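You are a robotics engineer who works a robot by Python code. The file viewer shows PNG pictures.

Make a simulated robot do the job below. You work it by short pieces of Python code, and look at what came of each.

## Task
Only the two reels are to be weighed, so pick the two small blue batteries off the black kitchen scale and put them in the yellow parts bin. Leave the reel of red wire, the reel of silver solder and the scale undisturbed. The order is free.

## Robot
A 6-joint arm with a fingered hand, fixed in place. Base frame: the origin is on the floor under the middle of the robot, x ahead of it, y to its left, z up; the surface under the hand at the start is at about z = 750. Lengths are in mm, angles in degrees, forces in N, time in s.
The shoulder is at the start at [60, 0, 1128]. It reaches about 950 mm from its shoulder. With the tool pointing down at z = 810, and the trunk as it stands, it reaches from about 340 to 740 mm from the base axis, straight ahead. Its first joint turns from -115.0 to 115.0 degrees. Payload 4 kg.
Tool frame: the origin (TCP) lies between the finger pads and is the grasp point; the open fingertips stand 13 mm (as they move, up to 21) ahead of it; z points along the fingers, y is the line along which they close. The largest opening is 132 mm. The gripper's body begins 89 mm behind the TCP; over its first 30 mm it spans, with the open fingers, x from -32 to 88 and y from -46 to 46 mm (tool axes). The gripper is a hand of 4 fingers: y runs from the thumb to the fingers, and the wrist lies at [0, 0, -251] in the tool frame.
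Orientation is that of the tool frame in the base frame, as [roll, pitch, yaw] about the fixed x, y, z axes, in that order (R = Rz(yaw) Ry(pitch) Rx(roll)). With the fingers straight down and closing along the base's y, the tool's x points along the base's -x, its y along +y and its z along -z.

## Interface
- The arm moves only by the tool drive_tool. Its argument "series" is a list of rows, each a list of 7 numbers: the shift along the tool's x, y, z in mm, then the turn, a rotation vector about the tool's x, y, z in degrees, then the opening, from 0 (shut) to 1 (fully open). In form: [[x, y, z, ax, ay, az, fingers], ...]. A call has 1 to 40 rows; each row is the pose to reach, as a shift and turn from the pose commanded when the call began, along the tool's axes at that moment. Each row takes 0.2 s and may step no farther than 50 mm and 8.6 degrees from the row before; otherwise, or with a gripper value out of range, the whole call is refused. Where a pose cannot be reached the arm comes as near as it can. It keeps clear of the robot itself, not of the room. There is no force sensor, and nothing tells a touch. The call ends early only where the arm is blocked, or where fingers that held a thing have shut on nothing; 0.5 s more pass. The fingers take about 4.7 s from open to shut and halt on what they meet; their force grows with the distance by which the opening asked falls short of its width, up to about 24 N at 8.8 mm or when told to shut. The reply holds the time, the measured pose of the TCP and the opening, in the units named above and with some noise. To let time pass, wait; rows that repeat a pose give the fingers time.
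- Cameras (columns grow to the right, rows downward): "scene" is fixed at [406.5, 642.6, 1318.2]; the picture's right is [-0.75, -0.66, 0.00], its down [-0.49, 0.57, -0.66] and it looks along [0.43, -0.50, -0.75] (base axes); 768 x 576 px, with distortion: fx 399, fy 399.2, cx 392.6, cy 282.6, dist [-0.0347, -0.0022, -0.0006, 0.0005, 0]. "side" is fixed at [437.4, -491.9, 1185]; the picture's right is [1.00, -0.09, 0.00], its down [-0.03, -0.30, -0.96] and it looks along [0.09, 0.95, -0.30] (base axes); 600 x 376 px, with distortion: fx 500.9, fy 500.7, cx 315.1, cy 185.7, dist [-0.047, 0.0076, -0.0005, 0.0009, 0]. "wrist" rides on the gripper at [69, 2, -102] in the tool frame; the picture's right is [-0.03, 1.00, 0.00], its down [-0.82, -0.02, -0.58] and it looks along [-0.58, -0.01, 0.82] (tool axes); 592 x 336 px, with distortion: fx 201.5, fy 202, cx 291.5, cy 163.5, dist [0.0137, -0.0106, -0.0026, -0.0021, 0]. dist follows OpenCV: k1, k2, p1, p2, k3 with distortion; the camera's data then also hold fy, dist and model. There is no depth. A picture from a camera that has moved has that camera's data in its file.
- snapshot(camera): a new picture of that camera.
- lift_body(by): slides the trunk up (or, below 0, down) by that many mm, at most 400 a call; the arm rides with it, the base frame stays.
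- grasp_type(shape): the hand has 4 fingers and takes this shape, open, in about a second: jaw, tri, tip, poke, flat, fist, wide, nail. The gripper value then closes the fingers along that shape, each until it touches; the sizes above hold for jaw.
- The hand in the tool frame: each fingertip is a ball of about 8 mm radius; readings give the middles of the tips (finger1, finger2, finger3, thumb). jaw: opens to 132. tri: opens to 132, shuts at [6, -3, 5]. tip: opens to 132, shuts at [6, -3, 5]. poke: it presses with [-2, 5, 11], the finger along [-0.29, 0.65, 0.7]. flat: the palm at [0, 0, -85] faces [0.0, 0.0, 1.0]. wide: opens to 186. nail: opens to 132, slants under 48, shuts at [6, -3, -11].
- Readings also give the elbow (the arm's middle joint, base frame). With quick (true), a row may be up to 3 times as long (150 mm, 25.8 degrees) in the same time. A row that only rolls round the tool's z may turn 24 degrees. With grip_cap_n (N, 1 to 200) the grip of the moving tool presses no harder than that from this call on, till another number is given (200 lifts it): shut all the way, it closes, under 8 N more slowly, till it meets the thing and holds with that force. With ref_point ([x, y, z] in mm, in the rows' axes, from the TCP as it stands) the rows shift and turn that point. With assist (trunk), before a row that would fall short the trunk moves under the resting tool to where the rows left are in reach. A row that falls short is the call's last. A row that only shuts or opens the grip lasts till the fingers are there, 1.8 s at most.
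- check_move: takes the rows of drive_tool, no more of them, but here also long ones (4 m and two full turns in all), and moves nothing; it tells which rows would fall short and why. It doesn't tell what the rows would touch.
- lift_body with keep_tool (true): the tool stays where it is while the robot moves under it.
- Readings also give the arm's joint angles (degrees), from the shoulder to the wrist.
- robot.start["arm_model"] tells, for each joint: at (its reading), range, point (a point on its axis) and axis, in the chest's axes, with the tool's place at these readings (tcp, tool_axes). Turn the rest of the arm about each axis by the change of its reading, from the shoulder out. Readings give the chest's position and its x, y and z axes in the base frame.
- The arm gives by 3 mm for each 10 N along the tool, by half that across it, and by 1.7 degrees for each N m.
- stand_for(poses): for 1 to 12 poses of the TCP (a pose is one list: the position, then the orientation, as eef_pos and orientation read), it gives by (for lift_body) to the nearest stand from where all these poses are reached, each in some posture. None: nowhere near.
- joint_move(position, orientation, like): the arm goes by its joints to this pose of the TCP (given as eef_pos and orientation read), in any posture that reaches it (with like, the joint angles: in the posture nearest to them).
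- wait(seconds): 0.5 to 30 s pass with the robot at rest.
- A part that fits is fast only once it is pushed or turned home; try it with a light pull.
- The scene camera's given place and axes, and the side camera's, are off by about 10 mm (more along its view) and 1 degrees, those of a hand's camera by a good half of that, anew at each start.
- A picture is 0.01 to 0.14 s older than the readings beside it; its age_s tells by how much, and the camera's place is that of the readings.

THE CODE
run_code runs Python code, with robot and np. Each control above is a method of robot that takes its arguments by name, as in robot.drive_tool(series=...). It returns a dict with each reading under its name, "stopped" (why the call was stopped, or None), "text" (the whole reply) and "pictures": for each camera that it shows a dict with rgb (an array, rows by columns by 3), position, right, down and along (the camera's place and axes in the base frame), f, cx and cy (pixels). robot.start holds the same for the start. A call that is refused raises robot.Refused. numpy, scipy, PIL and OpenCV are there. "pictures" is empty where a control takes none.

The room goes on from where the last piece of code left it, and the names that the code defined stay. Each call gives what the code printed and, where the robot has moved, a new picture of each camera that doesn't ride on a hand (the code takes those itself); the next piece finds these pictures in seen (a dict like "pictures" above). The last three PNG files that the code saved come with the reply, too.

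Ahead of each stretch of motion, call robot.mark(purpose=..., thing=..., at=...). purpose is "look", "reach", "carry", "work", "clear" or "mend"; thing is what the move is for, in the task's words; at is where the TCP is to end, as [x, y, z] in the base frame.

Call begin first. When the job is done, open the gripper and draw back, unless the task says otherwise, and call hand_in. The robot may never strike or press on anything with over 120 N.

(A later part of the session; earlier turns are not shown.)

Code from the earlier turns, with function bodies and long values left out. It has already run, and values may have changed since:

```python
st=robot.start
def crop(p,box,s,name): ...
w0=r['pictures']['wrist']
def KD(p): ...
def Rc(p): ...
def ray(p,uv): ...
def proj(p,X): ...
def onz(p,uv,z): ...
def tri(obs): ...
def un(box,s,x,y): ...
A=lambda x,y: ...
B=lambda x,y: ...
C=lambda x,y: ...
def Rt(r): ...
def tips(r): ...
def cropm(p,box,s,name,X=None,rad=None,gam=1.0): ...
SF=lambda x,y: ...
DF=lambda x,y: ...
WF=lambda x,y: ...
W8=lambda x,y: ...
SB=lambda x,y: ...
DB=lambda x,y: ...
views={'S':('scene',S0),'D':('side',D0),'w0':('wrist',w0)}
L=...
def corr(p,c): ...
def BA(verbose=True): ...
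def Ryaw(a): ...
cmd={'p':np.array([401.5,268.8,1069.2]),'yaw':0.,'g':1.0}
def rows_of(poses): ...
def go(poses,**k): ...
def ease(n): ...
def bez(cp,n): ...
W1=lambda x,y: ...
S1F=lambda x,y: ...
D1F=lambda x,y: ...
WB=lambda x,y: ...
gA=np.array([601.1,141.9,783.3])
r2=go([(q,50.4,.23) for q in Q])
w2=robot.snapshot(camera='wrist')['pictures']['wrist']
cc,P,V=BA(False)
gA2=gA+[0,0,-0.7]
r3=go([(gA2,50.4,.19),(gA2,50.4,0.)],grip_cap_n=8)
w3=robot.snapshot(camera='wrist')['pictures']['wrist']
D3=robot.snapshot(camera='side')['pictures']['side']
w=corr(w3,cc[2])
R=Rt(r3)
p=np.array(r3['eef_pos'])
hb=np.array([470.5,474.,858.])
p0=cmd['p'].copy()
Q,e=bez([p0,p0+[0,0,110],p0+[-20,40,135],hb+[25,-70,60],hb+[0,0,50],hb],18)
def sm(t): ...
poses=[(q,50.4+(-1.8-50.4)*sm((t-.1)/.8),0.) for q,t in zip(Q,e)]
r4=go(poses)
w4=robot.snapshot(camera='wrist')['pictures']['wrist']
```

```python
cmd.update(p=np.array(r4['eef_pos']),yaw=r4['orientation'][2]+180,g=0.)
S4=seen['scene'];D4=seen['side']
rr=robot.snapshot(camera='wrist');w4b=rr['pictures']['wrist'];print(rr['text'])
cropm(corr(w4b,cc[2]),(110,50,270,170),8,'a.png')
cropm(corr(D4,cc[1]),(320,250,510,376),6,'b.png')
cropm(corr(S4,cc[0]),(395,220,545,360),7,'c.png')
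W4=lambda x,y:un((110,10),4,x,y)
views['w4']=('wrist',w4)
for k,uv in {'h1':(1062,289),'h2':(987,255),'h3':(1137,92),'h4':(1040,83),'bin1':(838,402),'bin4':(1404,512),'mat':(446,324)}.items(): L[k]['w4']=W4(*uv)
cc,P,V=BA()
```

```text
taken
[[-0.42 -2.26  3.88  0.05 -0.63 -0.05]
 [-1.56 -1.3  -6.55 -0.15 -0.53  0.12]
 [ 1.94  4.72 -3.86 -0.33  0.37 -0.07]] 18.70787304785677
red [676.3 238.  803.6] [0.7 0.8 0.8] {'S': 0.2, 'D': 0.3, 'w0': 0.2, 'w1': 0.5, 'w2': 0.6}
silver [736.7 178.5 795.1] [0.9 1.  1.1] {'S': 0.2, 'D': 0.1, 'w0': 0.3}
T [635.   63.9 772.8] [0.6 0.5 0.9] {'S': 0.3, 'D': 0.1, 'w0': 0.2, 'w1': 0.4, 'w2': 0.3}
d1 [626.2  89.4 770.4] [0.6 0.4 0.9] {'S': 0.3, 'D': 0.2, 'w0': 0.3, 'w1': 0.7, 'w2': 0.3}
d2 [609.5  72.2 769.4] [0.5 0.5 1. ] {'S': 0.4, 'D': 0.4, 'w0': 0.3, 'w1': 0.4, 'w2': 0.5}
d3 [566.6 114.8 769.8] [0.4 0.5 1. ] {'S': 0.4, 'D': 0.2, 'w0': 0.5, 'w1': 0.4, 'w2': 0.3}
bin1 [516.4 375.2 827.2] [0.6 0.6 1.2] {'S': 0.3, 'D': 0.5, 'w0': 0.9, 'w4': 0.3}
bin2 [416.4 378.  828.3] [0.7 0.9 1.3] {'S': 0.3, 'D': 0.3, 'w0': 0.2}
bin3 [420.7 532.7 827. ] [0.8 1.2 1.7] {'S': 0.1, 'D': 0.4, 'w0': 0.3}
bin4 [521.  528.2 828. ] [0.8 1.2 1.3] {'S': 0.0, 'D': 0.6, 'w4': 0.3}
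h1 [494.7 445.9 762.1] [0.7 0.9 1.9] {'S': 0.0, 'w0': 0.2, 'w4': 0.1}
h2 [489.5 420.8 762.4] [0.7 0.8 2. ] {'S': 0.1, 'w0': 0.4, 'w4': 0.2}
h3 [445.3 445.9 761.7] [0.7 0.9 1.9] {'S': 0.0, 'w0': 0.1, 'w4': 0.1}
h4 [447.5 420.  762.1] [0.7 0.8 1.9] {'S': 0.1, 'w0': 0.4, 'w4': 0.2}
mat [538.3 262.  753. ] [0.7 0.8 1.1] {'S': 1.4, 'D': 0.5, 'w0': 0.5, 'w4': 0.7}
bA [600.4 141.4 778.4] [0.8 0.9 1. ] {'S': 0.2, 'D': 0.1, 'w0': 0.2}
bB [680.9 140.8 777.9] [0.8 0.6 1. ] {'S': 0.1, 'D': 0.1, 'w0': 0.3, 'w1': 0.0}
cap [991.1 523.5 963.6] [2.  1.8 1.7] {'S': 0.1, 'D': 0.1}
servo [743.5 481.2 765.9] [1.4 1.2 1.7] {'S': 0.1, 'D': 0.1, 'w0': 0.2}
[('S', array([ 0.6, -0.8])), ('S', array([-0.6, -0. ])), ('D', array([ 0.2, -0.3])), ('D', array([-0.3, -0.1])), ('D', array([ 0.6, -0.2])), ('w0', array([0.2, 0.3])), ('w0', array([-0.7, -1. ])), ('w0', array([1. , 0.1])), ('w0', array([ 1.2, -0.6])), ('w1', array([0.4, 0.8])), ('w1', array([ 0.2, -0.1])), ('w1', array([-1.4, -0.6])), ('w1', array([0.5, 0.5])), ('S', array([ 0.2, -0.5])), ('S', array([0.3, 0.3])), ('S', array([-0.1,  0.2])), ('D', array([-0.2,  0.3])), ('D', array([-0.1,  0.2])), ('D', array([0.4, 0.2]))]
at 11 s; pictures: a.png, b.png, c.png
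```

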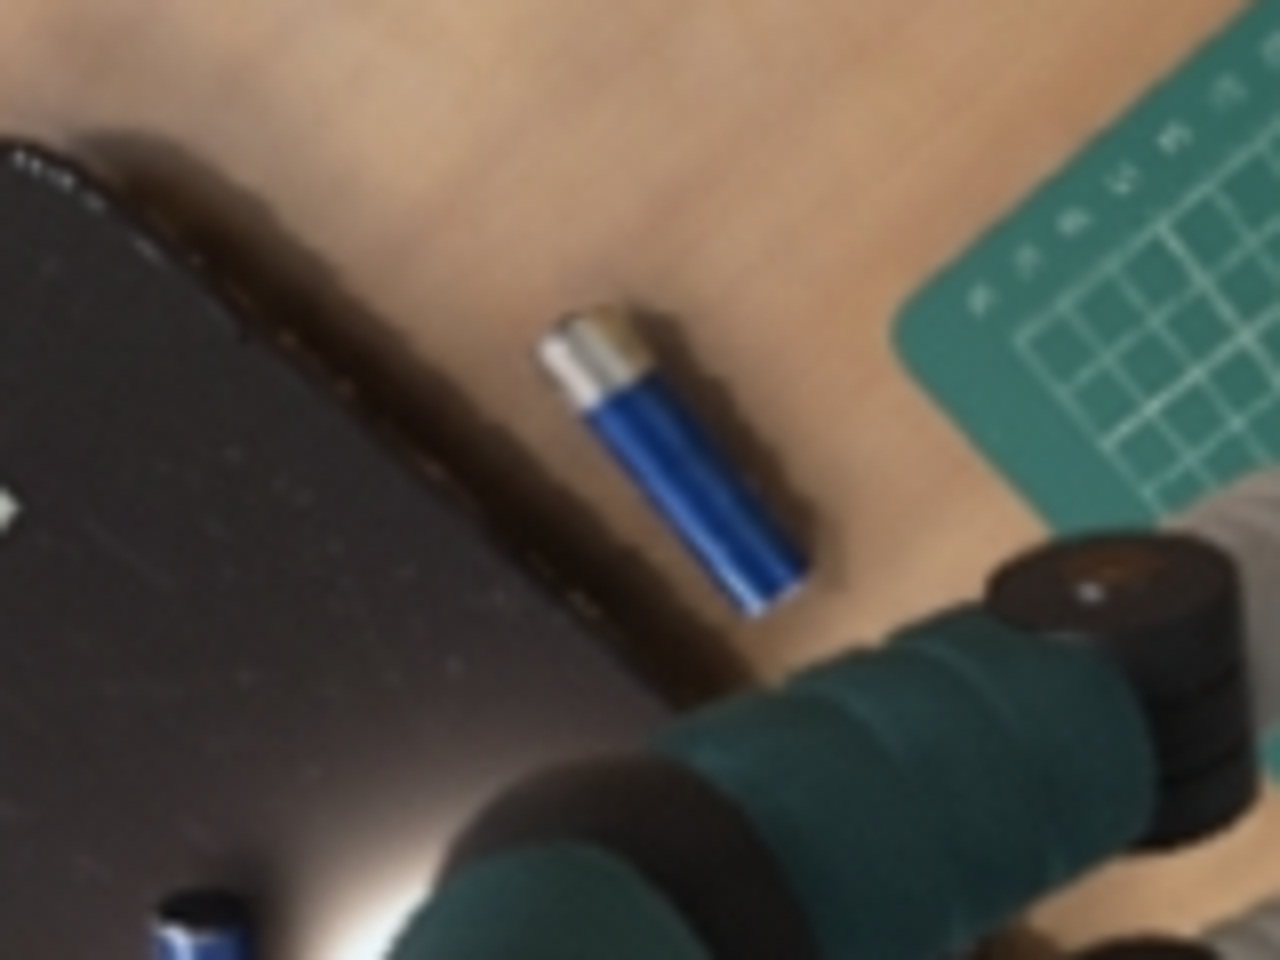

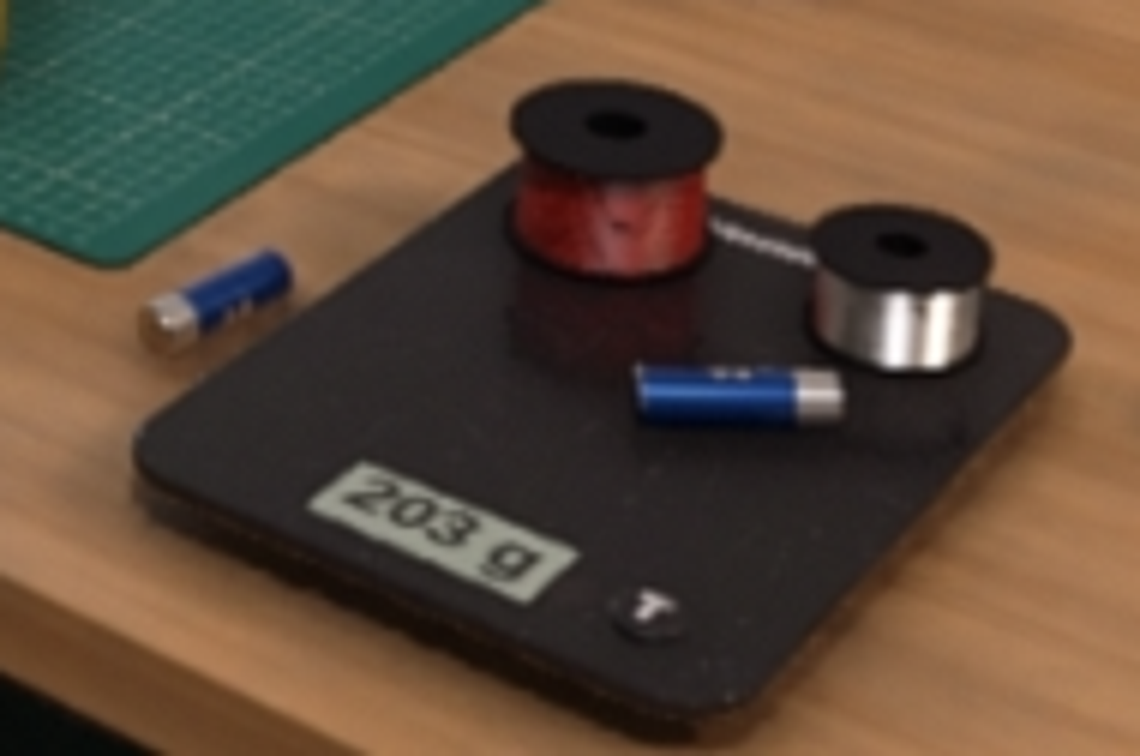

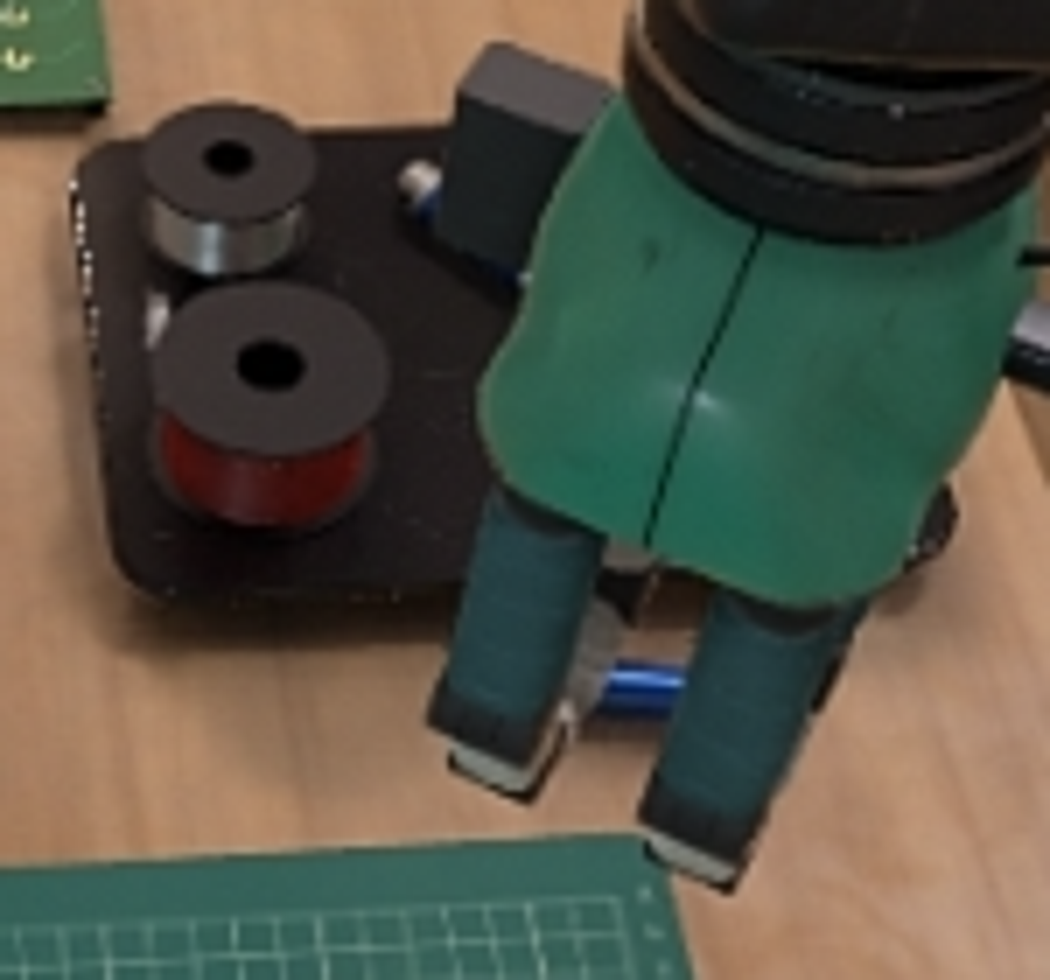

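```python
WQ=lambda x,y:un((110,50),8,x,y);DQ=lambda x,y:un((320,250),6,x,y)
w=corr(w4b,cc[2]);d=corr(D4,cc[1])
print(tri([(w,WQ(675,465)),(d,DQ(217,300))]))
e1=onz(w,WQ(572,330),757.5);e2=onz(w,WQ(778,592),757.5);print(e1,e2,onz(d,DQ(160,330),757.5),onz(d,DQ(275,272),757.5))
cA=(e1+e2)/2;u=(e2-e1)/np.linalg.norm(e2-e1);n=np.array([-u[1],u[0],0]);print(cA,np.degrees(np.arctan2(u[1],u[0])),np.linalg.norm(e2-e1))
for uv in [(150,250),(345,385),(580,600)]:
    X=onz(w,WQ(*uv),768);print('scale edge',X.round(1),round((X-cA)@u,1),round((X-cA)@n,1))
for uv in [(150,420),(300,318),(500,172)]:
    X=onz(d,DQ(*uv),769.7);print('scale edge',X.round(1),round((X-cA)@u,1),round((X-cA)@n,1))
for uv in [(895,355),(1050,530)]:
    X=onz(w,WQ(*uv),753);print('mat edge',X.round(1),round((X-cA)@u,1),round((X-cA)@n,1))
w4c=robot.snapshot(camera='wrist')['pictures']['wrist']
def blue(p,box):
    a=np.asarray(p['rgb']).astype(float)[box[1]:box[3],box[0]:box[2]];m=(a[...,2]>a[...,0]+35)&(a[...,2]>a[...,1]+25);y,x=np.nonzero(m);return x.mean()+box[0],y.mean()+box[1]
for q in (w4,w4b,w4c):print(blue(q,(170,80,225,135)))
```

```text
(array([563.8, 229.4, 759.2]), [0.1, 0.1])
[545.32535717 215.57208541 757.5       ] [584.53987024 243.21997365 757.5       ] [546.06915921 217.89264504 757.5       ] [582.95378911 245.81309576 757.5       ]
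[564.93261371 229.39602953 757.5       ] 35.18545334489497 47.98107710258322
scale edge [540.  162.9 768. ] -58.7 -40.0
scale edge [555.6 185.9 768. ] -32.7 -30.2
scale edge [585.9 215.3 768. ] 9.0 -23.6
scale edge [534.2 154.9 769.7] -68.0 -43.1
scale edge [581.  200.1 769.7] -3.7 -33.2
scale edge [654.8 275.5 769.7] 100.0 -14.1
mat edge [542.4 263.  753. ] 0.9 40.4
mat edge [567.7 287.6 753. ] 35.8 46.0
(np.float64(197.78136200716847), np.float64(110.40501792114695))
(np.float64(196.48409893992934), np.float64(111.48763250883393))
(np.float64(196.44483985765123), np.float64(111.48398576512456))
at 11 s; pictures: none, as the robot has not moved
```

```python
for nm,uvs in [('w1',[(920,120),(886,285),(835,495),(782,695)]),('w2',[(1040,175),(1000,320),(925,525),(816,855)])]:
  for uv in uvs:
    X=onz(V[nm],W1(*uv),769);print(nm,X.round(1),round((X-cA)@u,1),round((X-cA)@n,1))
for uv in [(880,552),(790,557),(650,563),(430,598)]:
    X=onz(V['S'],A(*uv),769);print('S',X.round(1),round((X-cA)@u,1),round((X-cA)@n,1))
D5=robot.snapshot(camera='side')['pictures']['side']
cropm(corr(w4b,cc[2]),(70,50,270,190),6,'a.png',gam=.5)
cropm(corr(D5,cc[1]),(330,275,400,345),14,'b.png',gam=.6)
cropm(V['S'],(395,260,545,330),8,'c.png',gam=.5)
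```

```text
w1 [532.6 154.4 769. ] -69.6 -42.7
w1 [556.  180.1 769. ] -35.7 -35.2
w1 [597.4 222.4 769. ] 22.5 -24.5
w1 [655.6 279.7 769. ] 103.1 -11.1
w2 [531.3 154.1 769. ] -70.9 -42.1
w2 [546.1 171.2 769. ] -48.9 -36.8
w2 [576.6 200.7 769. ] -7.0 -30.2
w2 [657.8 283.7 769. ] 107.2 -9.1
S [539.  161.2 769. ] -60.5 -40.7
S [555.3 177.7 769. ] -37.7 -36.7
S [580.8 202.6 769. ] -2.5 -31.0
S [615.8 248.2 769. ] 52.4 -13.9
at 11 s; pictures: a.png, b.png, c.png
```

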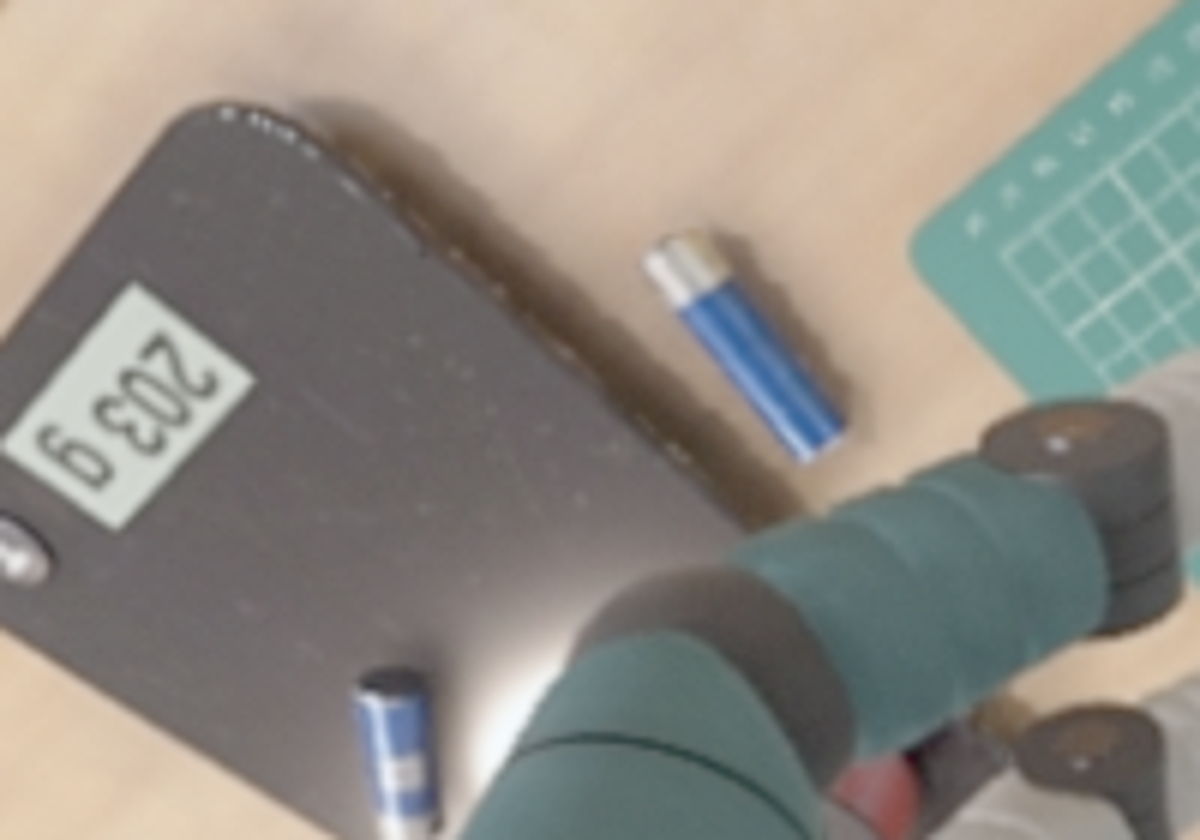

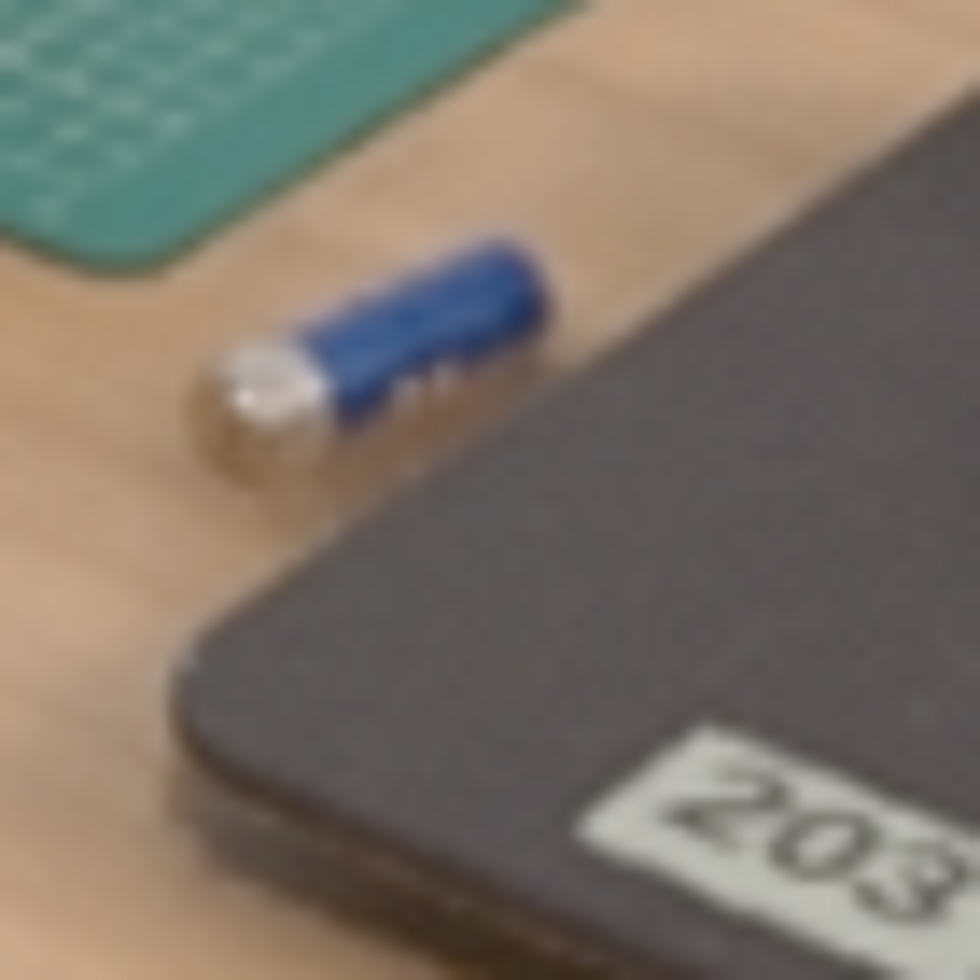

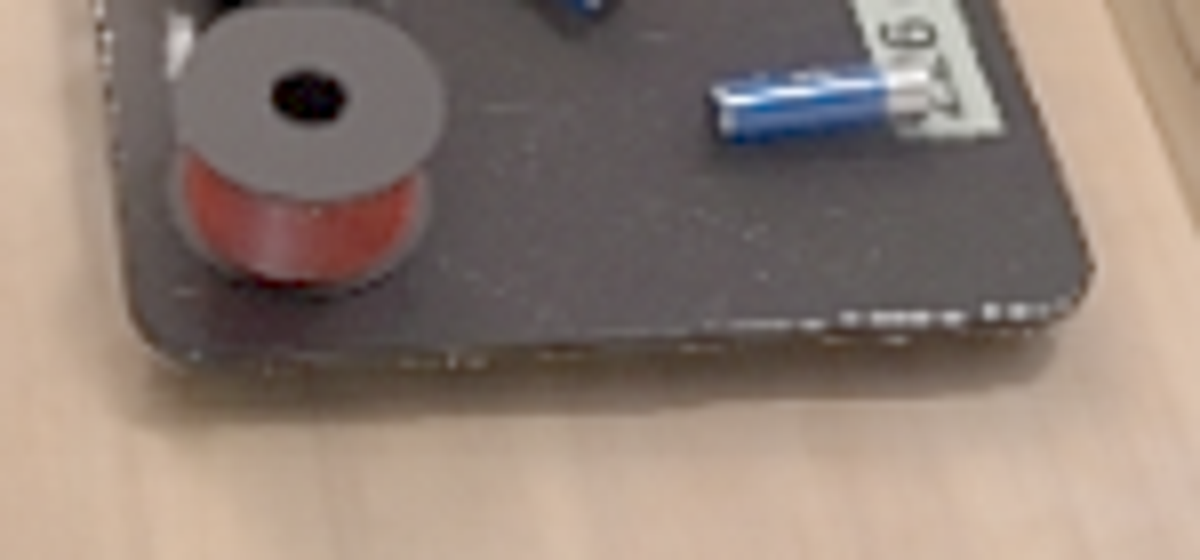

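```python
h5=cA+12*u+8*n;h5[2]=812
robot.mark(purpose='mend',thing='small blue battery that slipped onto the bench',at=h5.round(1).tolist())
r=robot.grasp_type(shape='nail');print(r['text'])
p0=cmd['p'].copy();y0=cmd['yaw']
Q,e=bez([p0,[548,275,895],h5+[0,0,55],h5],16)
r5=go([(q,y0+(38-y0)*sm(t*1.15),max(.2,1-.8*(i+1)/15)) for i,(q,t) in enumerate(zip(Q,e))])
w5=robot.snapshot(camera='wrist')['pictures']['wrist']
D5=robot.snapshot(camera='side')['pictures']['side']
cropm(corr(w5,cc[2]),(60,10,520,330),3,'a.png',tips(r5))
cropm(corr(D5,cc[1]),(295,195,435,325),8,'b.png',tips(r5),8)
```

```text
time_s: 11.6
eef_pos: [518.3, 346.4, 906.0]
orientation: [179.9, 0.1, -169.3]
width: 122.9
shape: nail
fingertips: [[17.6, 71.7, 6.3], [-17.3, 71.0, 7.6], [-17.7, -72.2, 5.8], [18.2, -72.2, 6.3]]
joint angles: [-37.0, 52.2, 0.0, 81.4, 0.0, 46.2, -63.7]
elbow: [323.1, 198.8, 1338.0]
trunk travel left (down, up): [-835.0, 155.0]
chest position: [0.9, 0.3, 1128.4]
chest axes: [[1.0, 0.0, 0.0], [0.0, 1.0, 0.0], [0.0, 0.0, 1.0]]
time_s: 15.3
eef_pos: [570.8, 242.4, 812.5]
orientation: [-179.6, 0.0, -142.0]
width: 27.5
shape: nail
fingertips: [[17.7, 18.8, -12.1], [-17.9, 19.9, -12.0], [-17.9, -19.0, -11.8], [18.3, -21.4, -10.3]]
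joint angles: [-25.6, 60.8, 0.0, 83.3, -0.5, 35.7, -101.9]
elbow: [383.7, 154.5, 1284.7]
joints allow a turn about the tool's z of: [270.0, -70.0]
trunk travel left (down, up): [-835.0, 155.0]
chest position: [0.9, 0.3, 1128.4]
chest axes: [[1.0, 0.0, 0.0], [0.0, 1.0, 0.0], [0.0, 0.0, 1.0]]
stopped: None
at 15 s; pictures: scene, side, a.png, b.png
```

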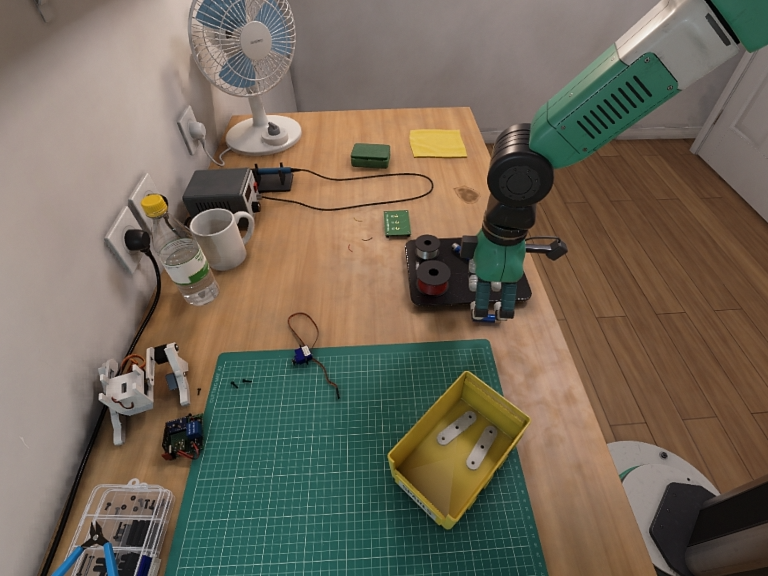

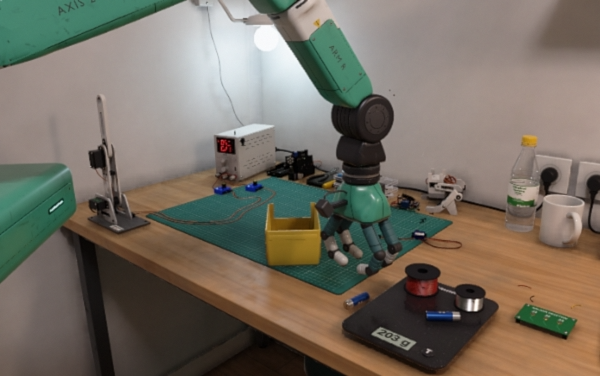

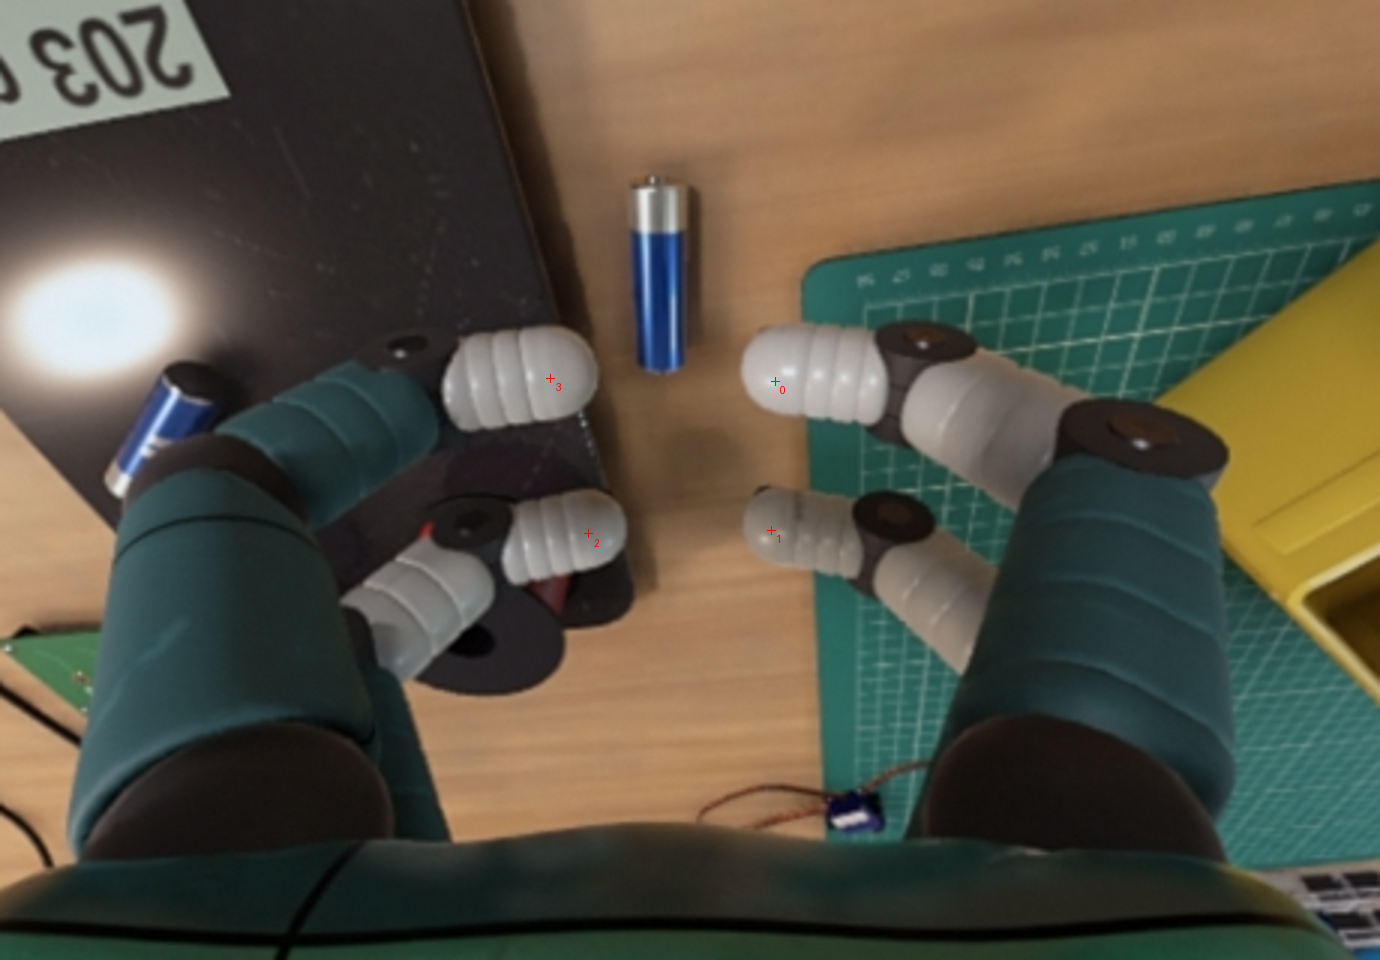

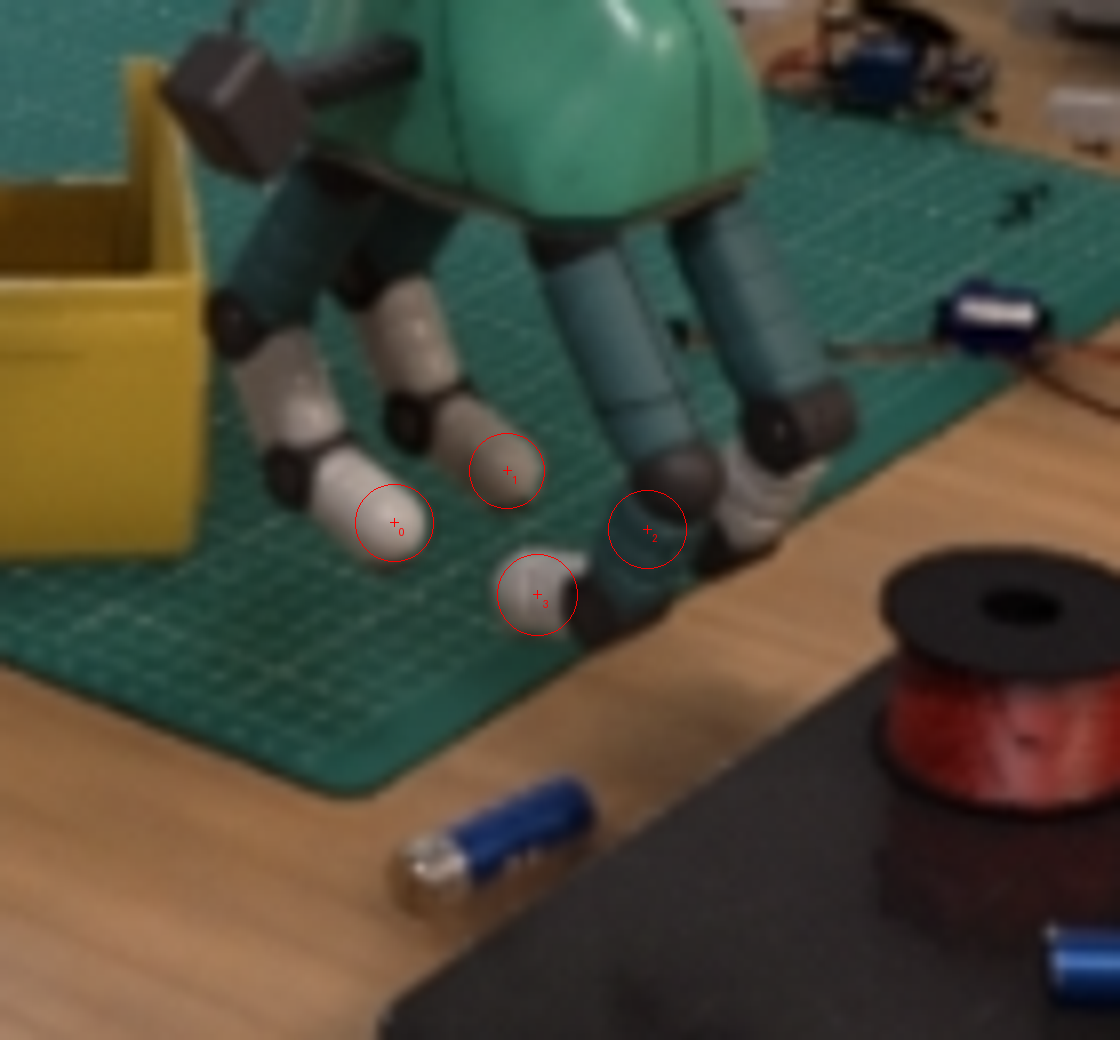

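```python
W5=lambda x,y:un((60,10),3,x,y)
def intool(wp,r,uv,x):
    w=corr(wp,cc[2]);R=Rt(r);p=np.array(r['eef_pos']);o,v=ray(w,uv);o=R.T@(o-p);v=R.T@v;return (o+v*(x-o[0])/v[0]).round(1)
print('nail27',[intool(w5,r5,W5(*uv),x) for uv,x in [((924,340),27.5),((1142,437),28.5),((1228,455),28.5),((405,350),28),((886,515),-8.5),((468,520),-8.5),((122,505),20)]])
print('jaw30',[intool(w2,r2,W1(*uv),x) for uv,x in [((920,312),27.5),((1125,440),28.5),((1224,458),28.5),((357,335),28),((878,535),-8.5),((381,543),-8.5),((232,705),-7.5),((2,500),20)]])
print('jaw10',[intool(w3,r3,W1(*uv),x) for uv,x in [((843,312),27.5),((1045,428),28.5),((1142,445),28.5),((428,333),28),((814,535),-8.5),((443,538),-8.5),((300,692),-7.5),((82,480),20)]])
print('jaw0',[intool(w4,r4,W4(*uv),x) for uv,x in [((872,430),27.5),((1068,545),28.5),((1162,557),28.5),((555,450),28),((855,653),-8.5),((567,658),-8.5),((418,808),-7.5),((222,590),20)]])
print('jaw132',[intool(w0,st,C(*uv),x) for uv,x in [((855,242),27.5),((893,313),28.5),((950,325),28.5),((281,253),28),((348,366),-8.5),((200,345),20),((835,565),30)]])
cropm(corr(w5,cc[2]),(245,58,315,145),11,'a.png')
cropm(corr(w5,cc[2]),(190,100,380,215),7,'b.png',gam=.7)
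cropm(corr(w4b,cc[2]),(290,0,530,160),5,'c.png')
```

```text
nail27 [array([ 27.5,  41.5, -17.8]), array([ 28.5,  57.5, -48.4]), array([ 28.5,  64.8, -52.4]), array([ 28. , -41.6, -18.3]), array([ -8.5,  41. , -18.7]), array([ -8.5, -40.7, -17.5]), array([ 20. , -69.9, -46.5])]
jaw30 [array([ 27.5,  38.7, -14.3]), array([ 28.5,  48.2, -46.5]), array([ 28.5,  55.3, -49.8]), array([ 28. , -30.1, -18.8]), array([ -8.5,  39. , -13.4]), array([ -8.5, -36.6, -13. ]), array([ -7.5, -45.8, -44.7]), array([ 20. , -62.6, -40.5])]
jaw10 [array([ 27.5,  28.5, -11.7]), array([ 28.5,  41.5, -42.7]), array([ 28.5,  49.1, -46.1]), array([ 28. , -23.7, -16.5]), array([ -8.5,  28.3, -12.2]), array([ -8.5, -29.2, -11.1]), array([ -7.5, -40.3, -42.3]), array([ 20. , -58.9, -35.6])]
jaw0 [array([ 27.5,  21.3, -10.2]), array([ 28.5,  35.3, -41.1]), array([ 28.5,  43.2, -43.6]), array([ 28. , -18.3, -15.5]), array([ -8.5,  21.6, -10.4]), array([ -8.5, -22.7, -10.3]), array([ -7.5, -36. , -40.6]), array([ 20. , -53.1, -33.2])]
jaw132 [array([ 27.5,  66.7, -20.1]), array([ 28.5,  55.8, -51.1]), array([ 28.5,  62.7, -54.9]), array([ 28. , -67.3, -20.9]), array([ -8.5, -66. , -18.8]), array([ 20. , -72.3, -45.3]), array([ 30. ,  24.8, -91.8])]
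at 15 s; pictures: a.png, b.png, c.png
```

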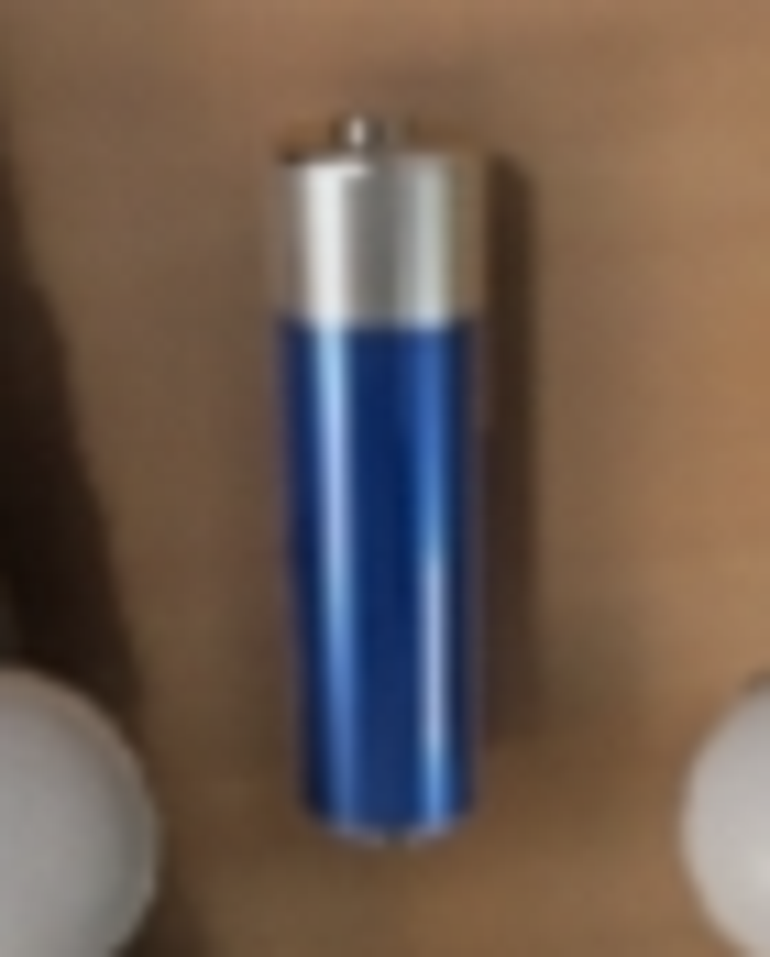

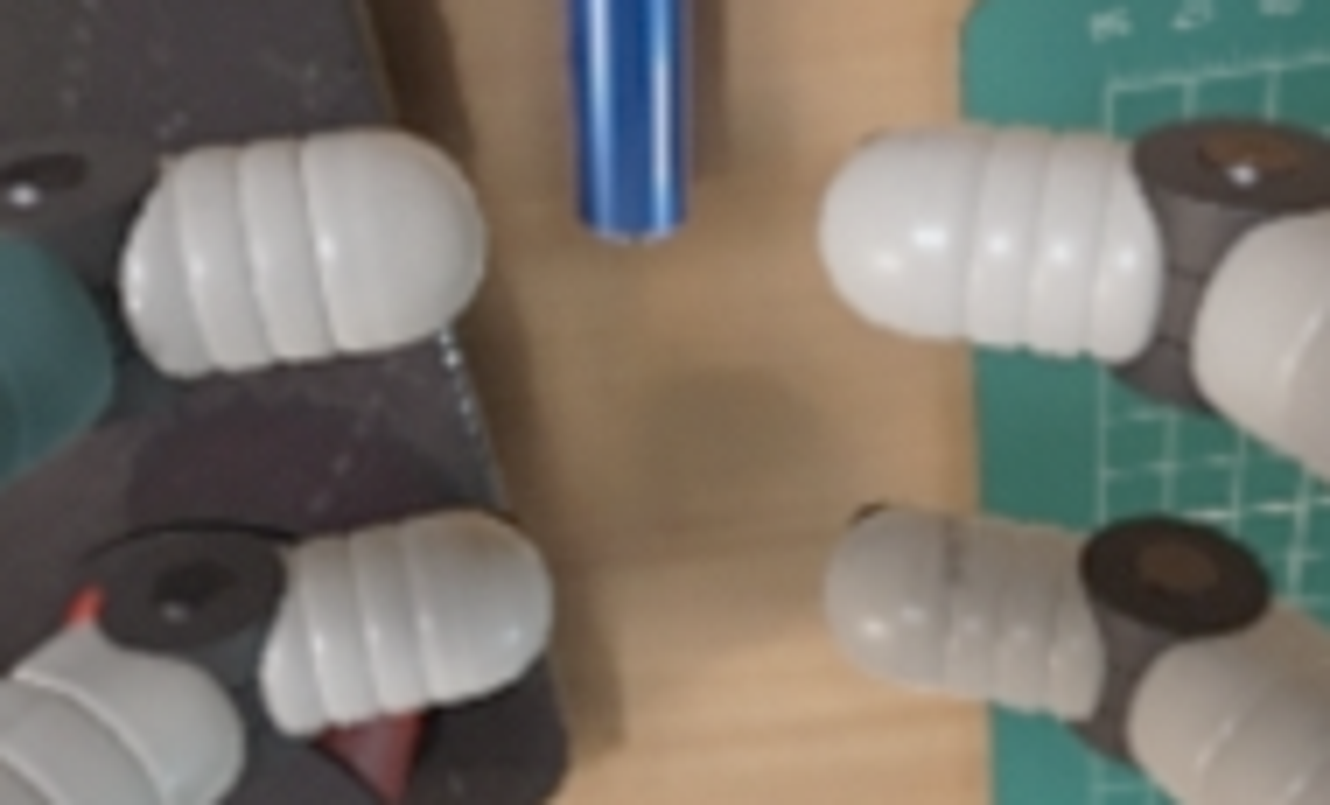

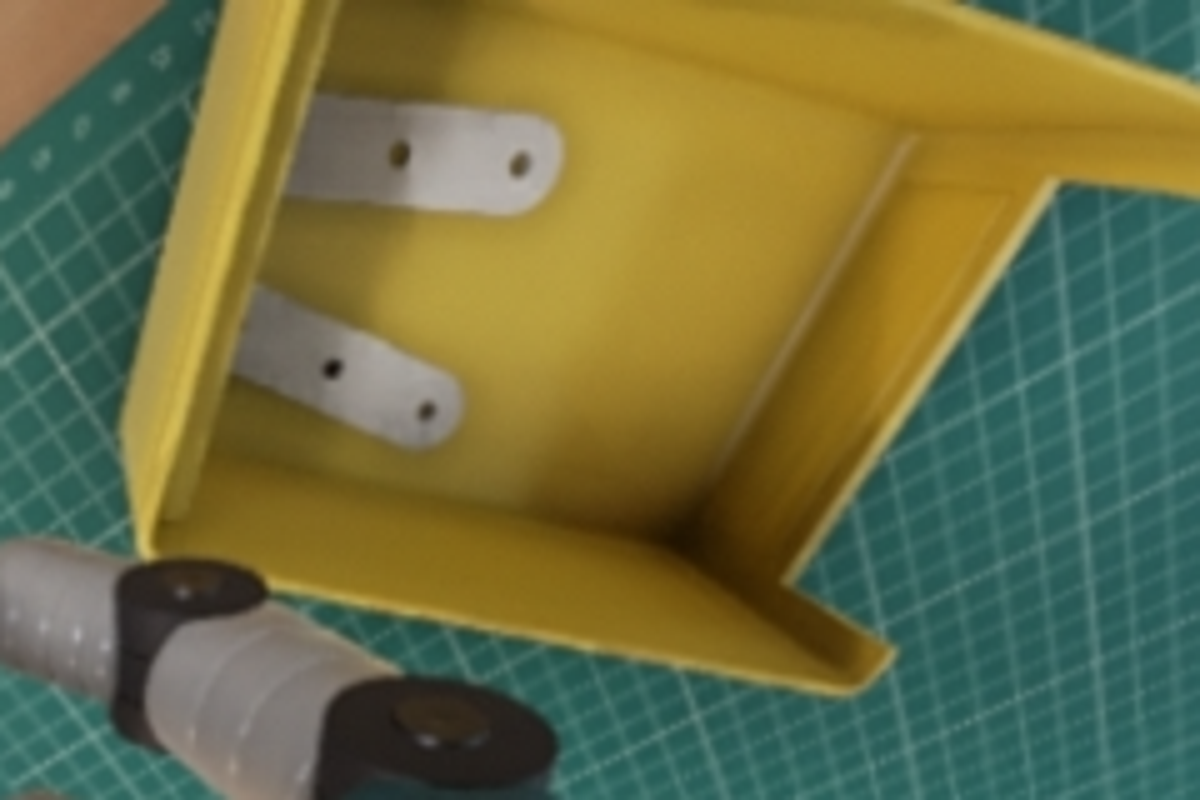

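```python
def snapavg(k=5,cam='wrist'):
    ps=[robot.snapshot(camera=cam)['pictures'][cam] for _ in range(k)];q=dict(ps[-1])
    for a in('position','right','down','along'):q[a]=np.mean([p[a] for p in ps],0)
    q['rgb']=np.mean([np.asarray(p['rgb'],float) for p in ps],0).astype(np.uint8);q['all']=np.array([p['position'] for p in ps]);return q
w5a=snapavg();print(w5a['all'],w5['position'],w5a['along'],w5['along'])
print(w2['position'],w3['position'],w4['position'],w4b['position'],w4c['position'])
cropm(corr(w5a,cc[2]),(60,10,520,330),3,'a.png',[P[k] for k in ('d3','red','mat','servo','bin1')])
cropm(corr(w5a,cc[2]),(245,58,385,145),10,'b.png')
D5=snapavg(3,'side')
cropm(corr(D5,cc[1]),(322,275,385,315),18,'c.png',gam=.8)
```

```text
[[512.6 202.  914.5]
 [512.6 202.  914.5]
 [512.6 202.  914.5]
 [512.6 202.  914.5]
 [512.6 202.  914.5]] [512.6 202.  914.5] [ 0.4671  0.3393 -0.8166] [ 0.4671  0.3393 -0.8166]
[555.5  89.7 887. ] [555.2  88.  885.4] [ 448.9  334.6 1007.6] [ 449.   334.3 1007.7] [ 449.   334.3 1007.7]
at 15 s; pictures: a.png, b.png, c.png
```

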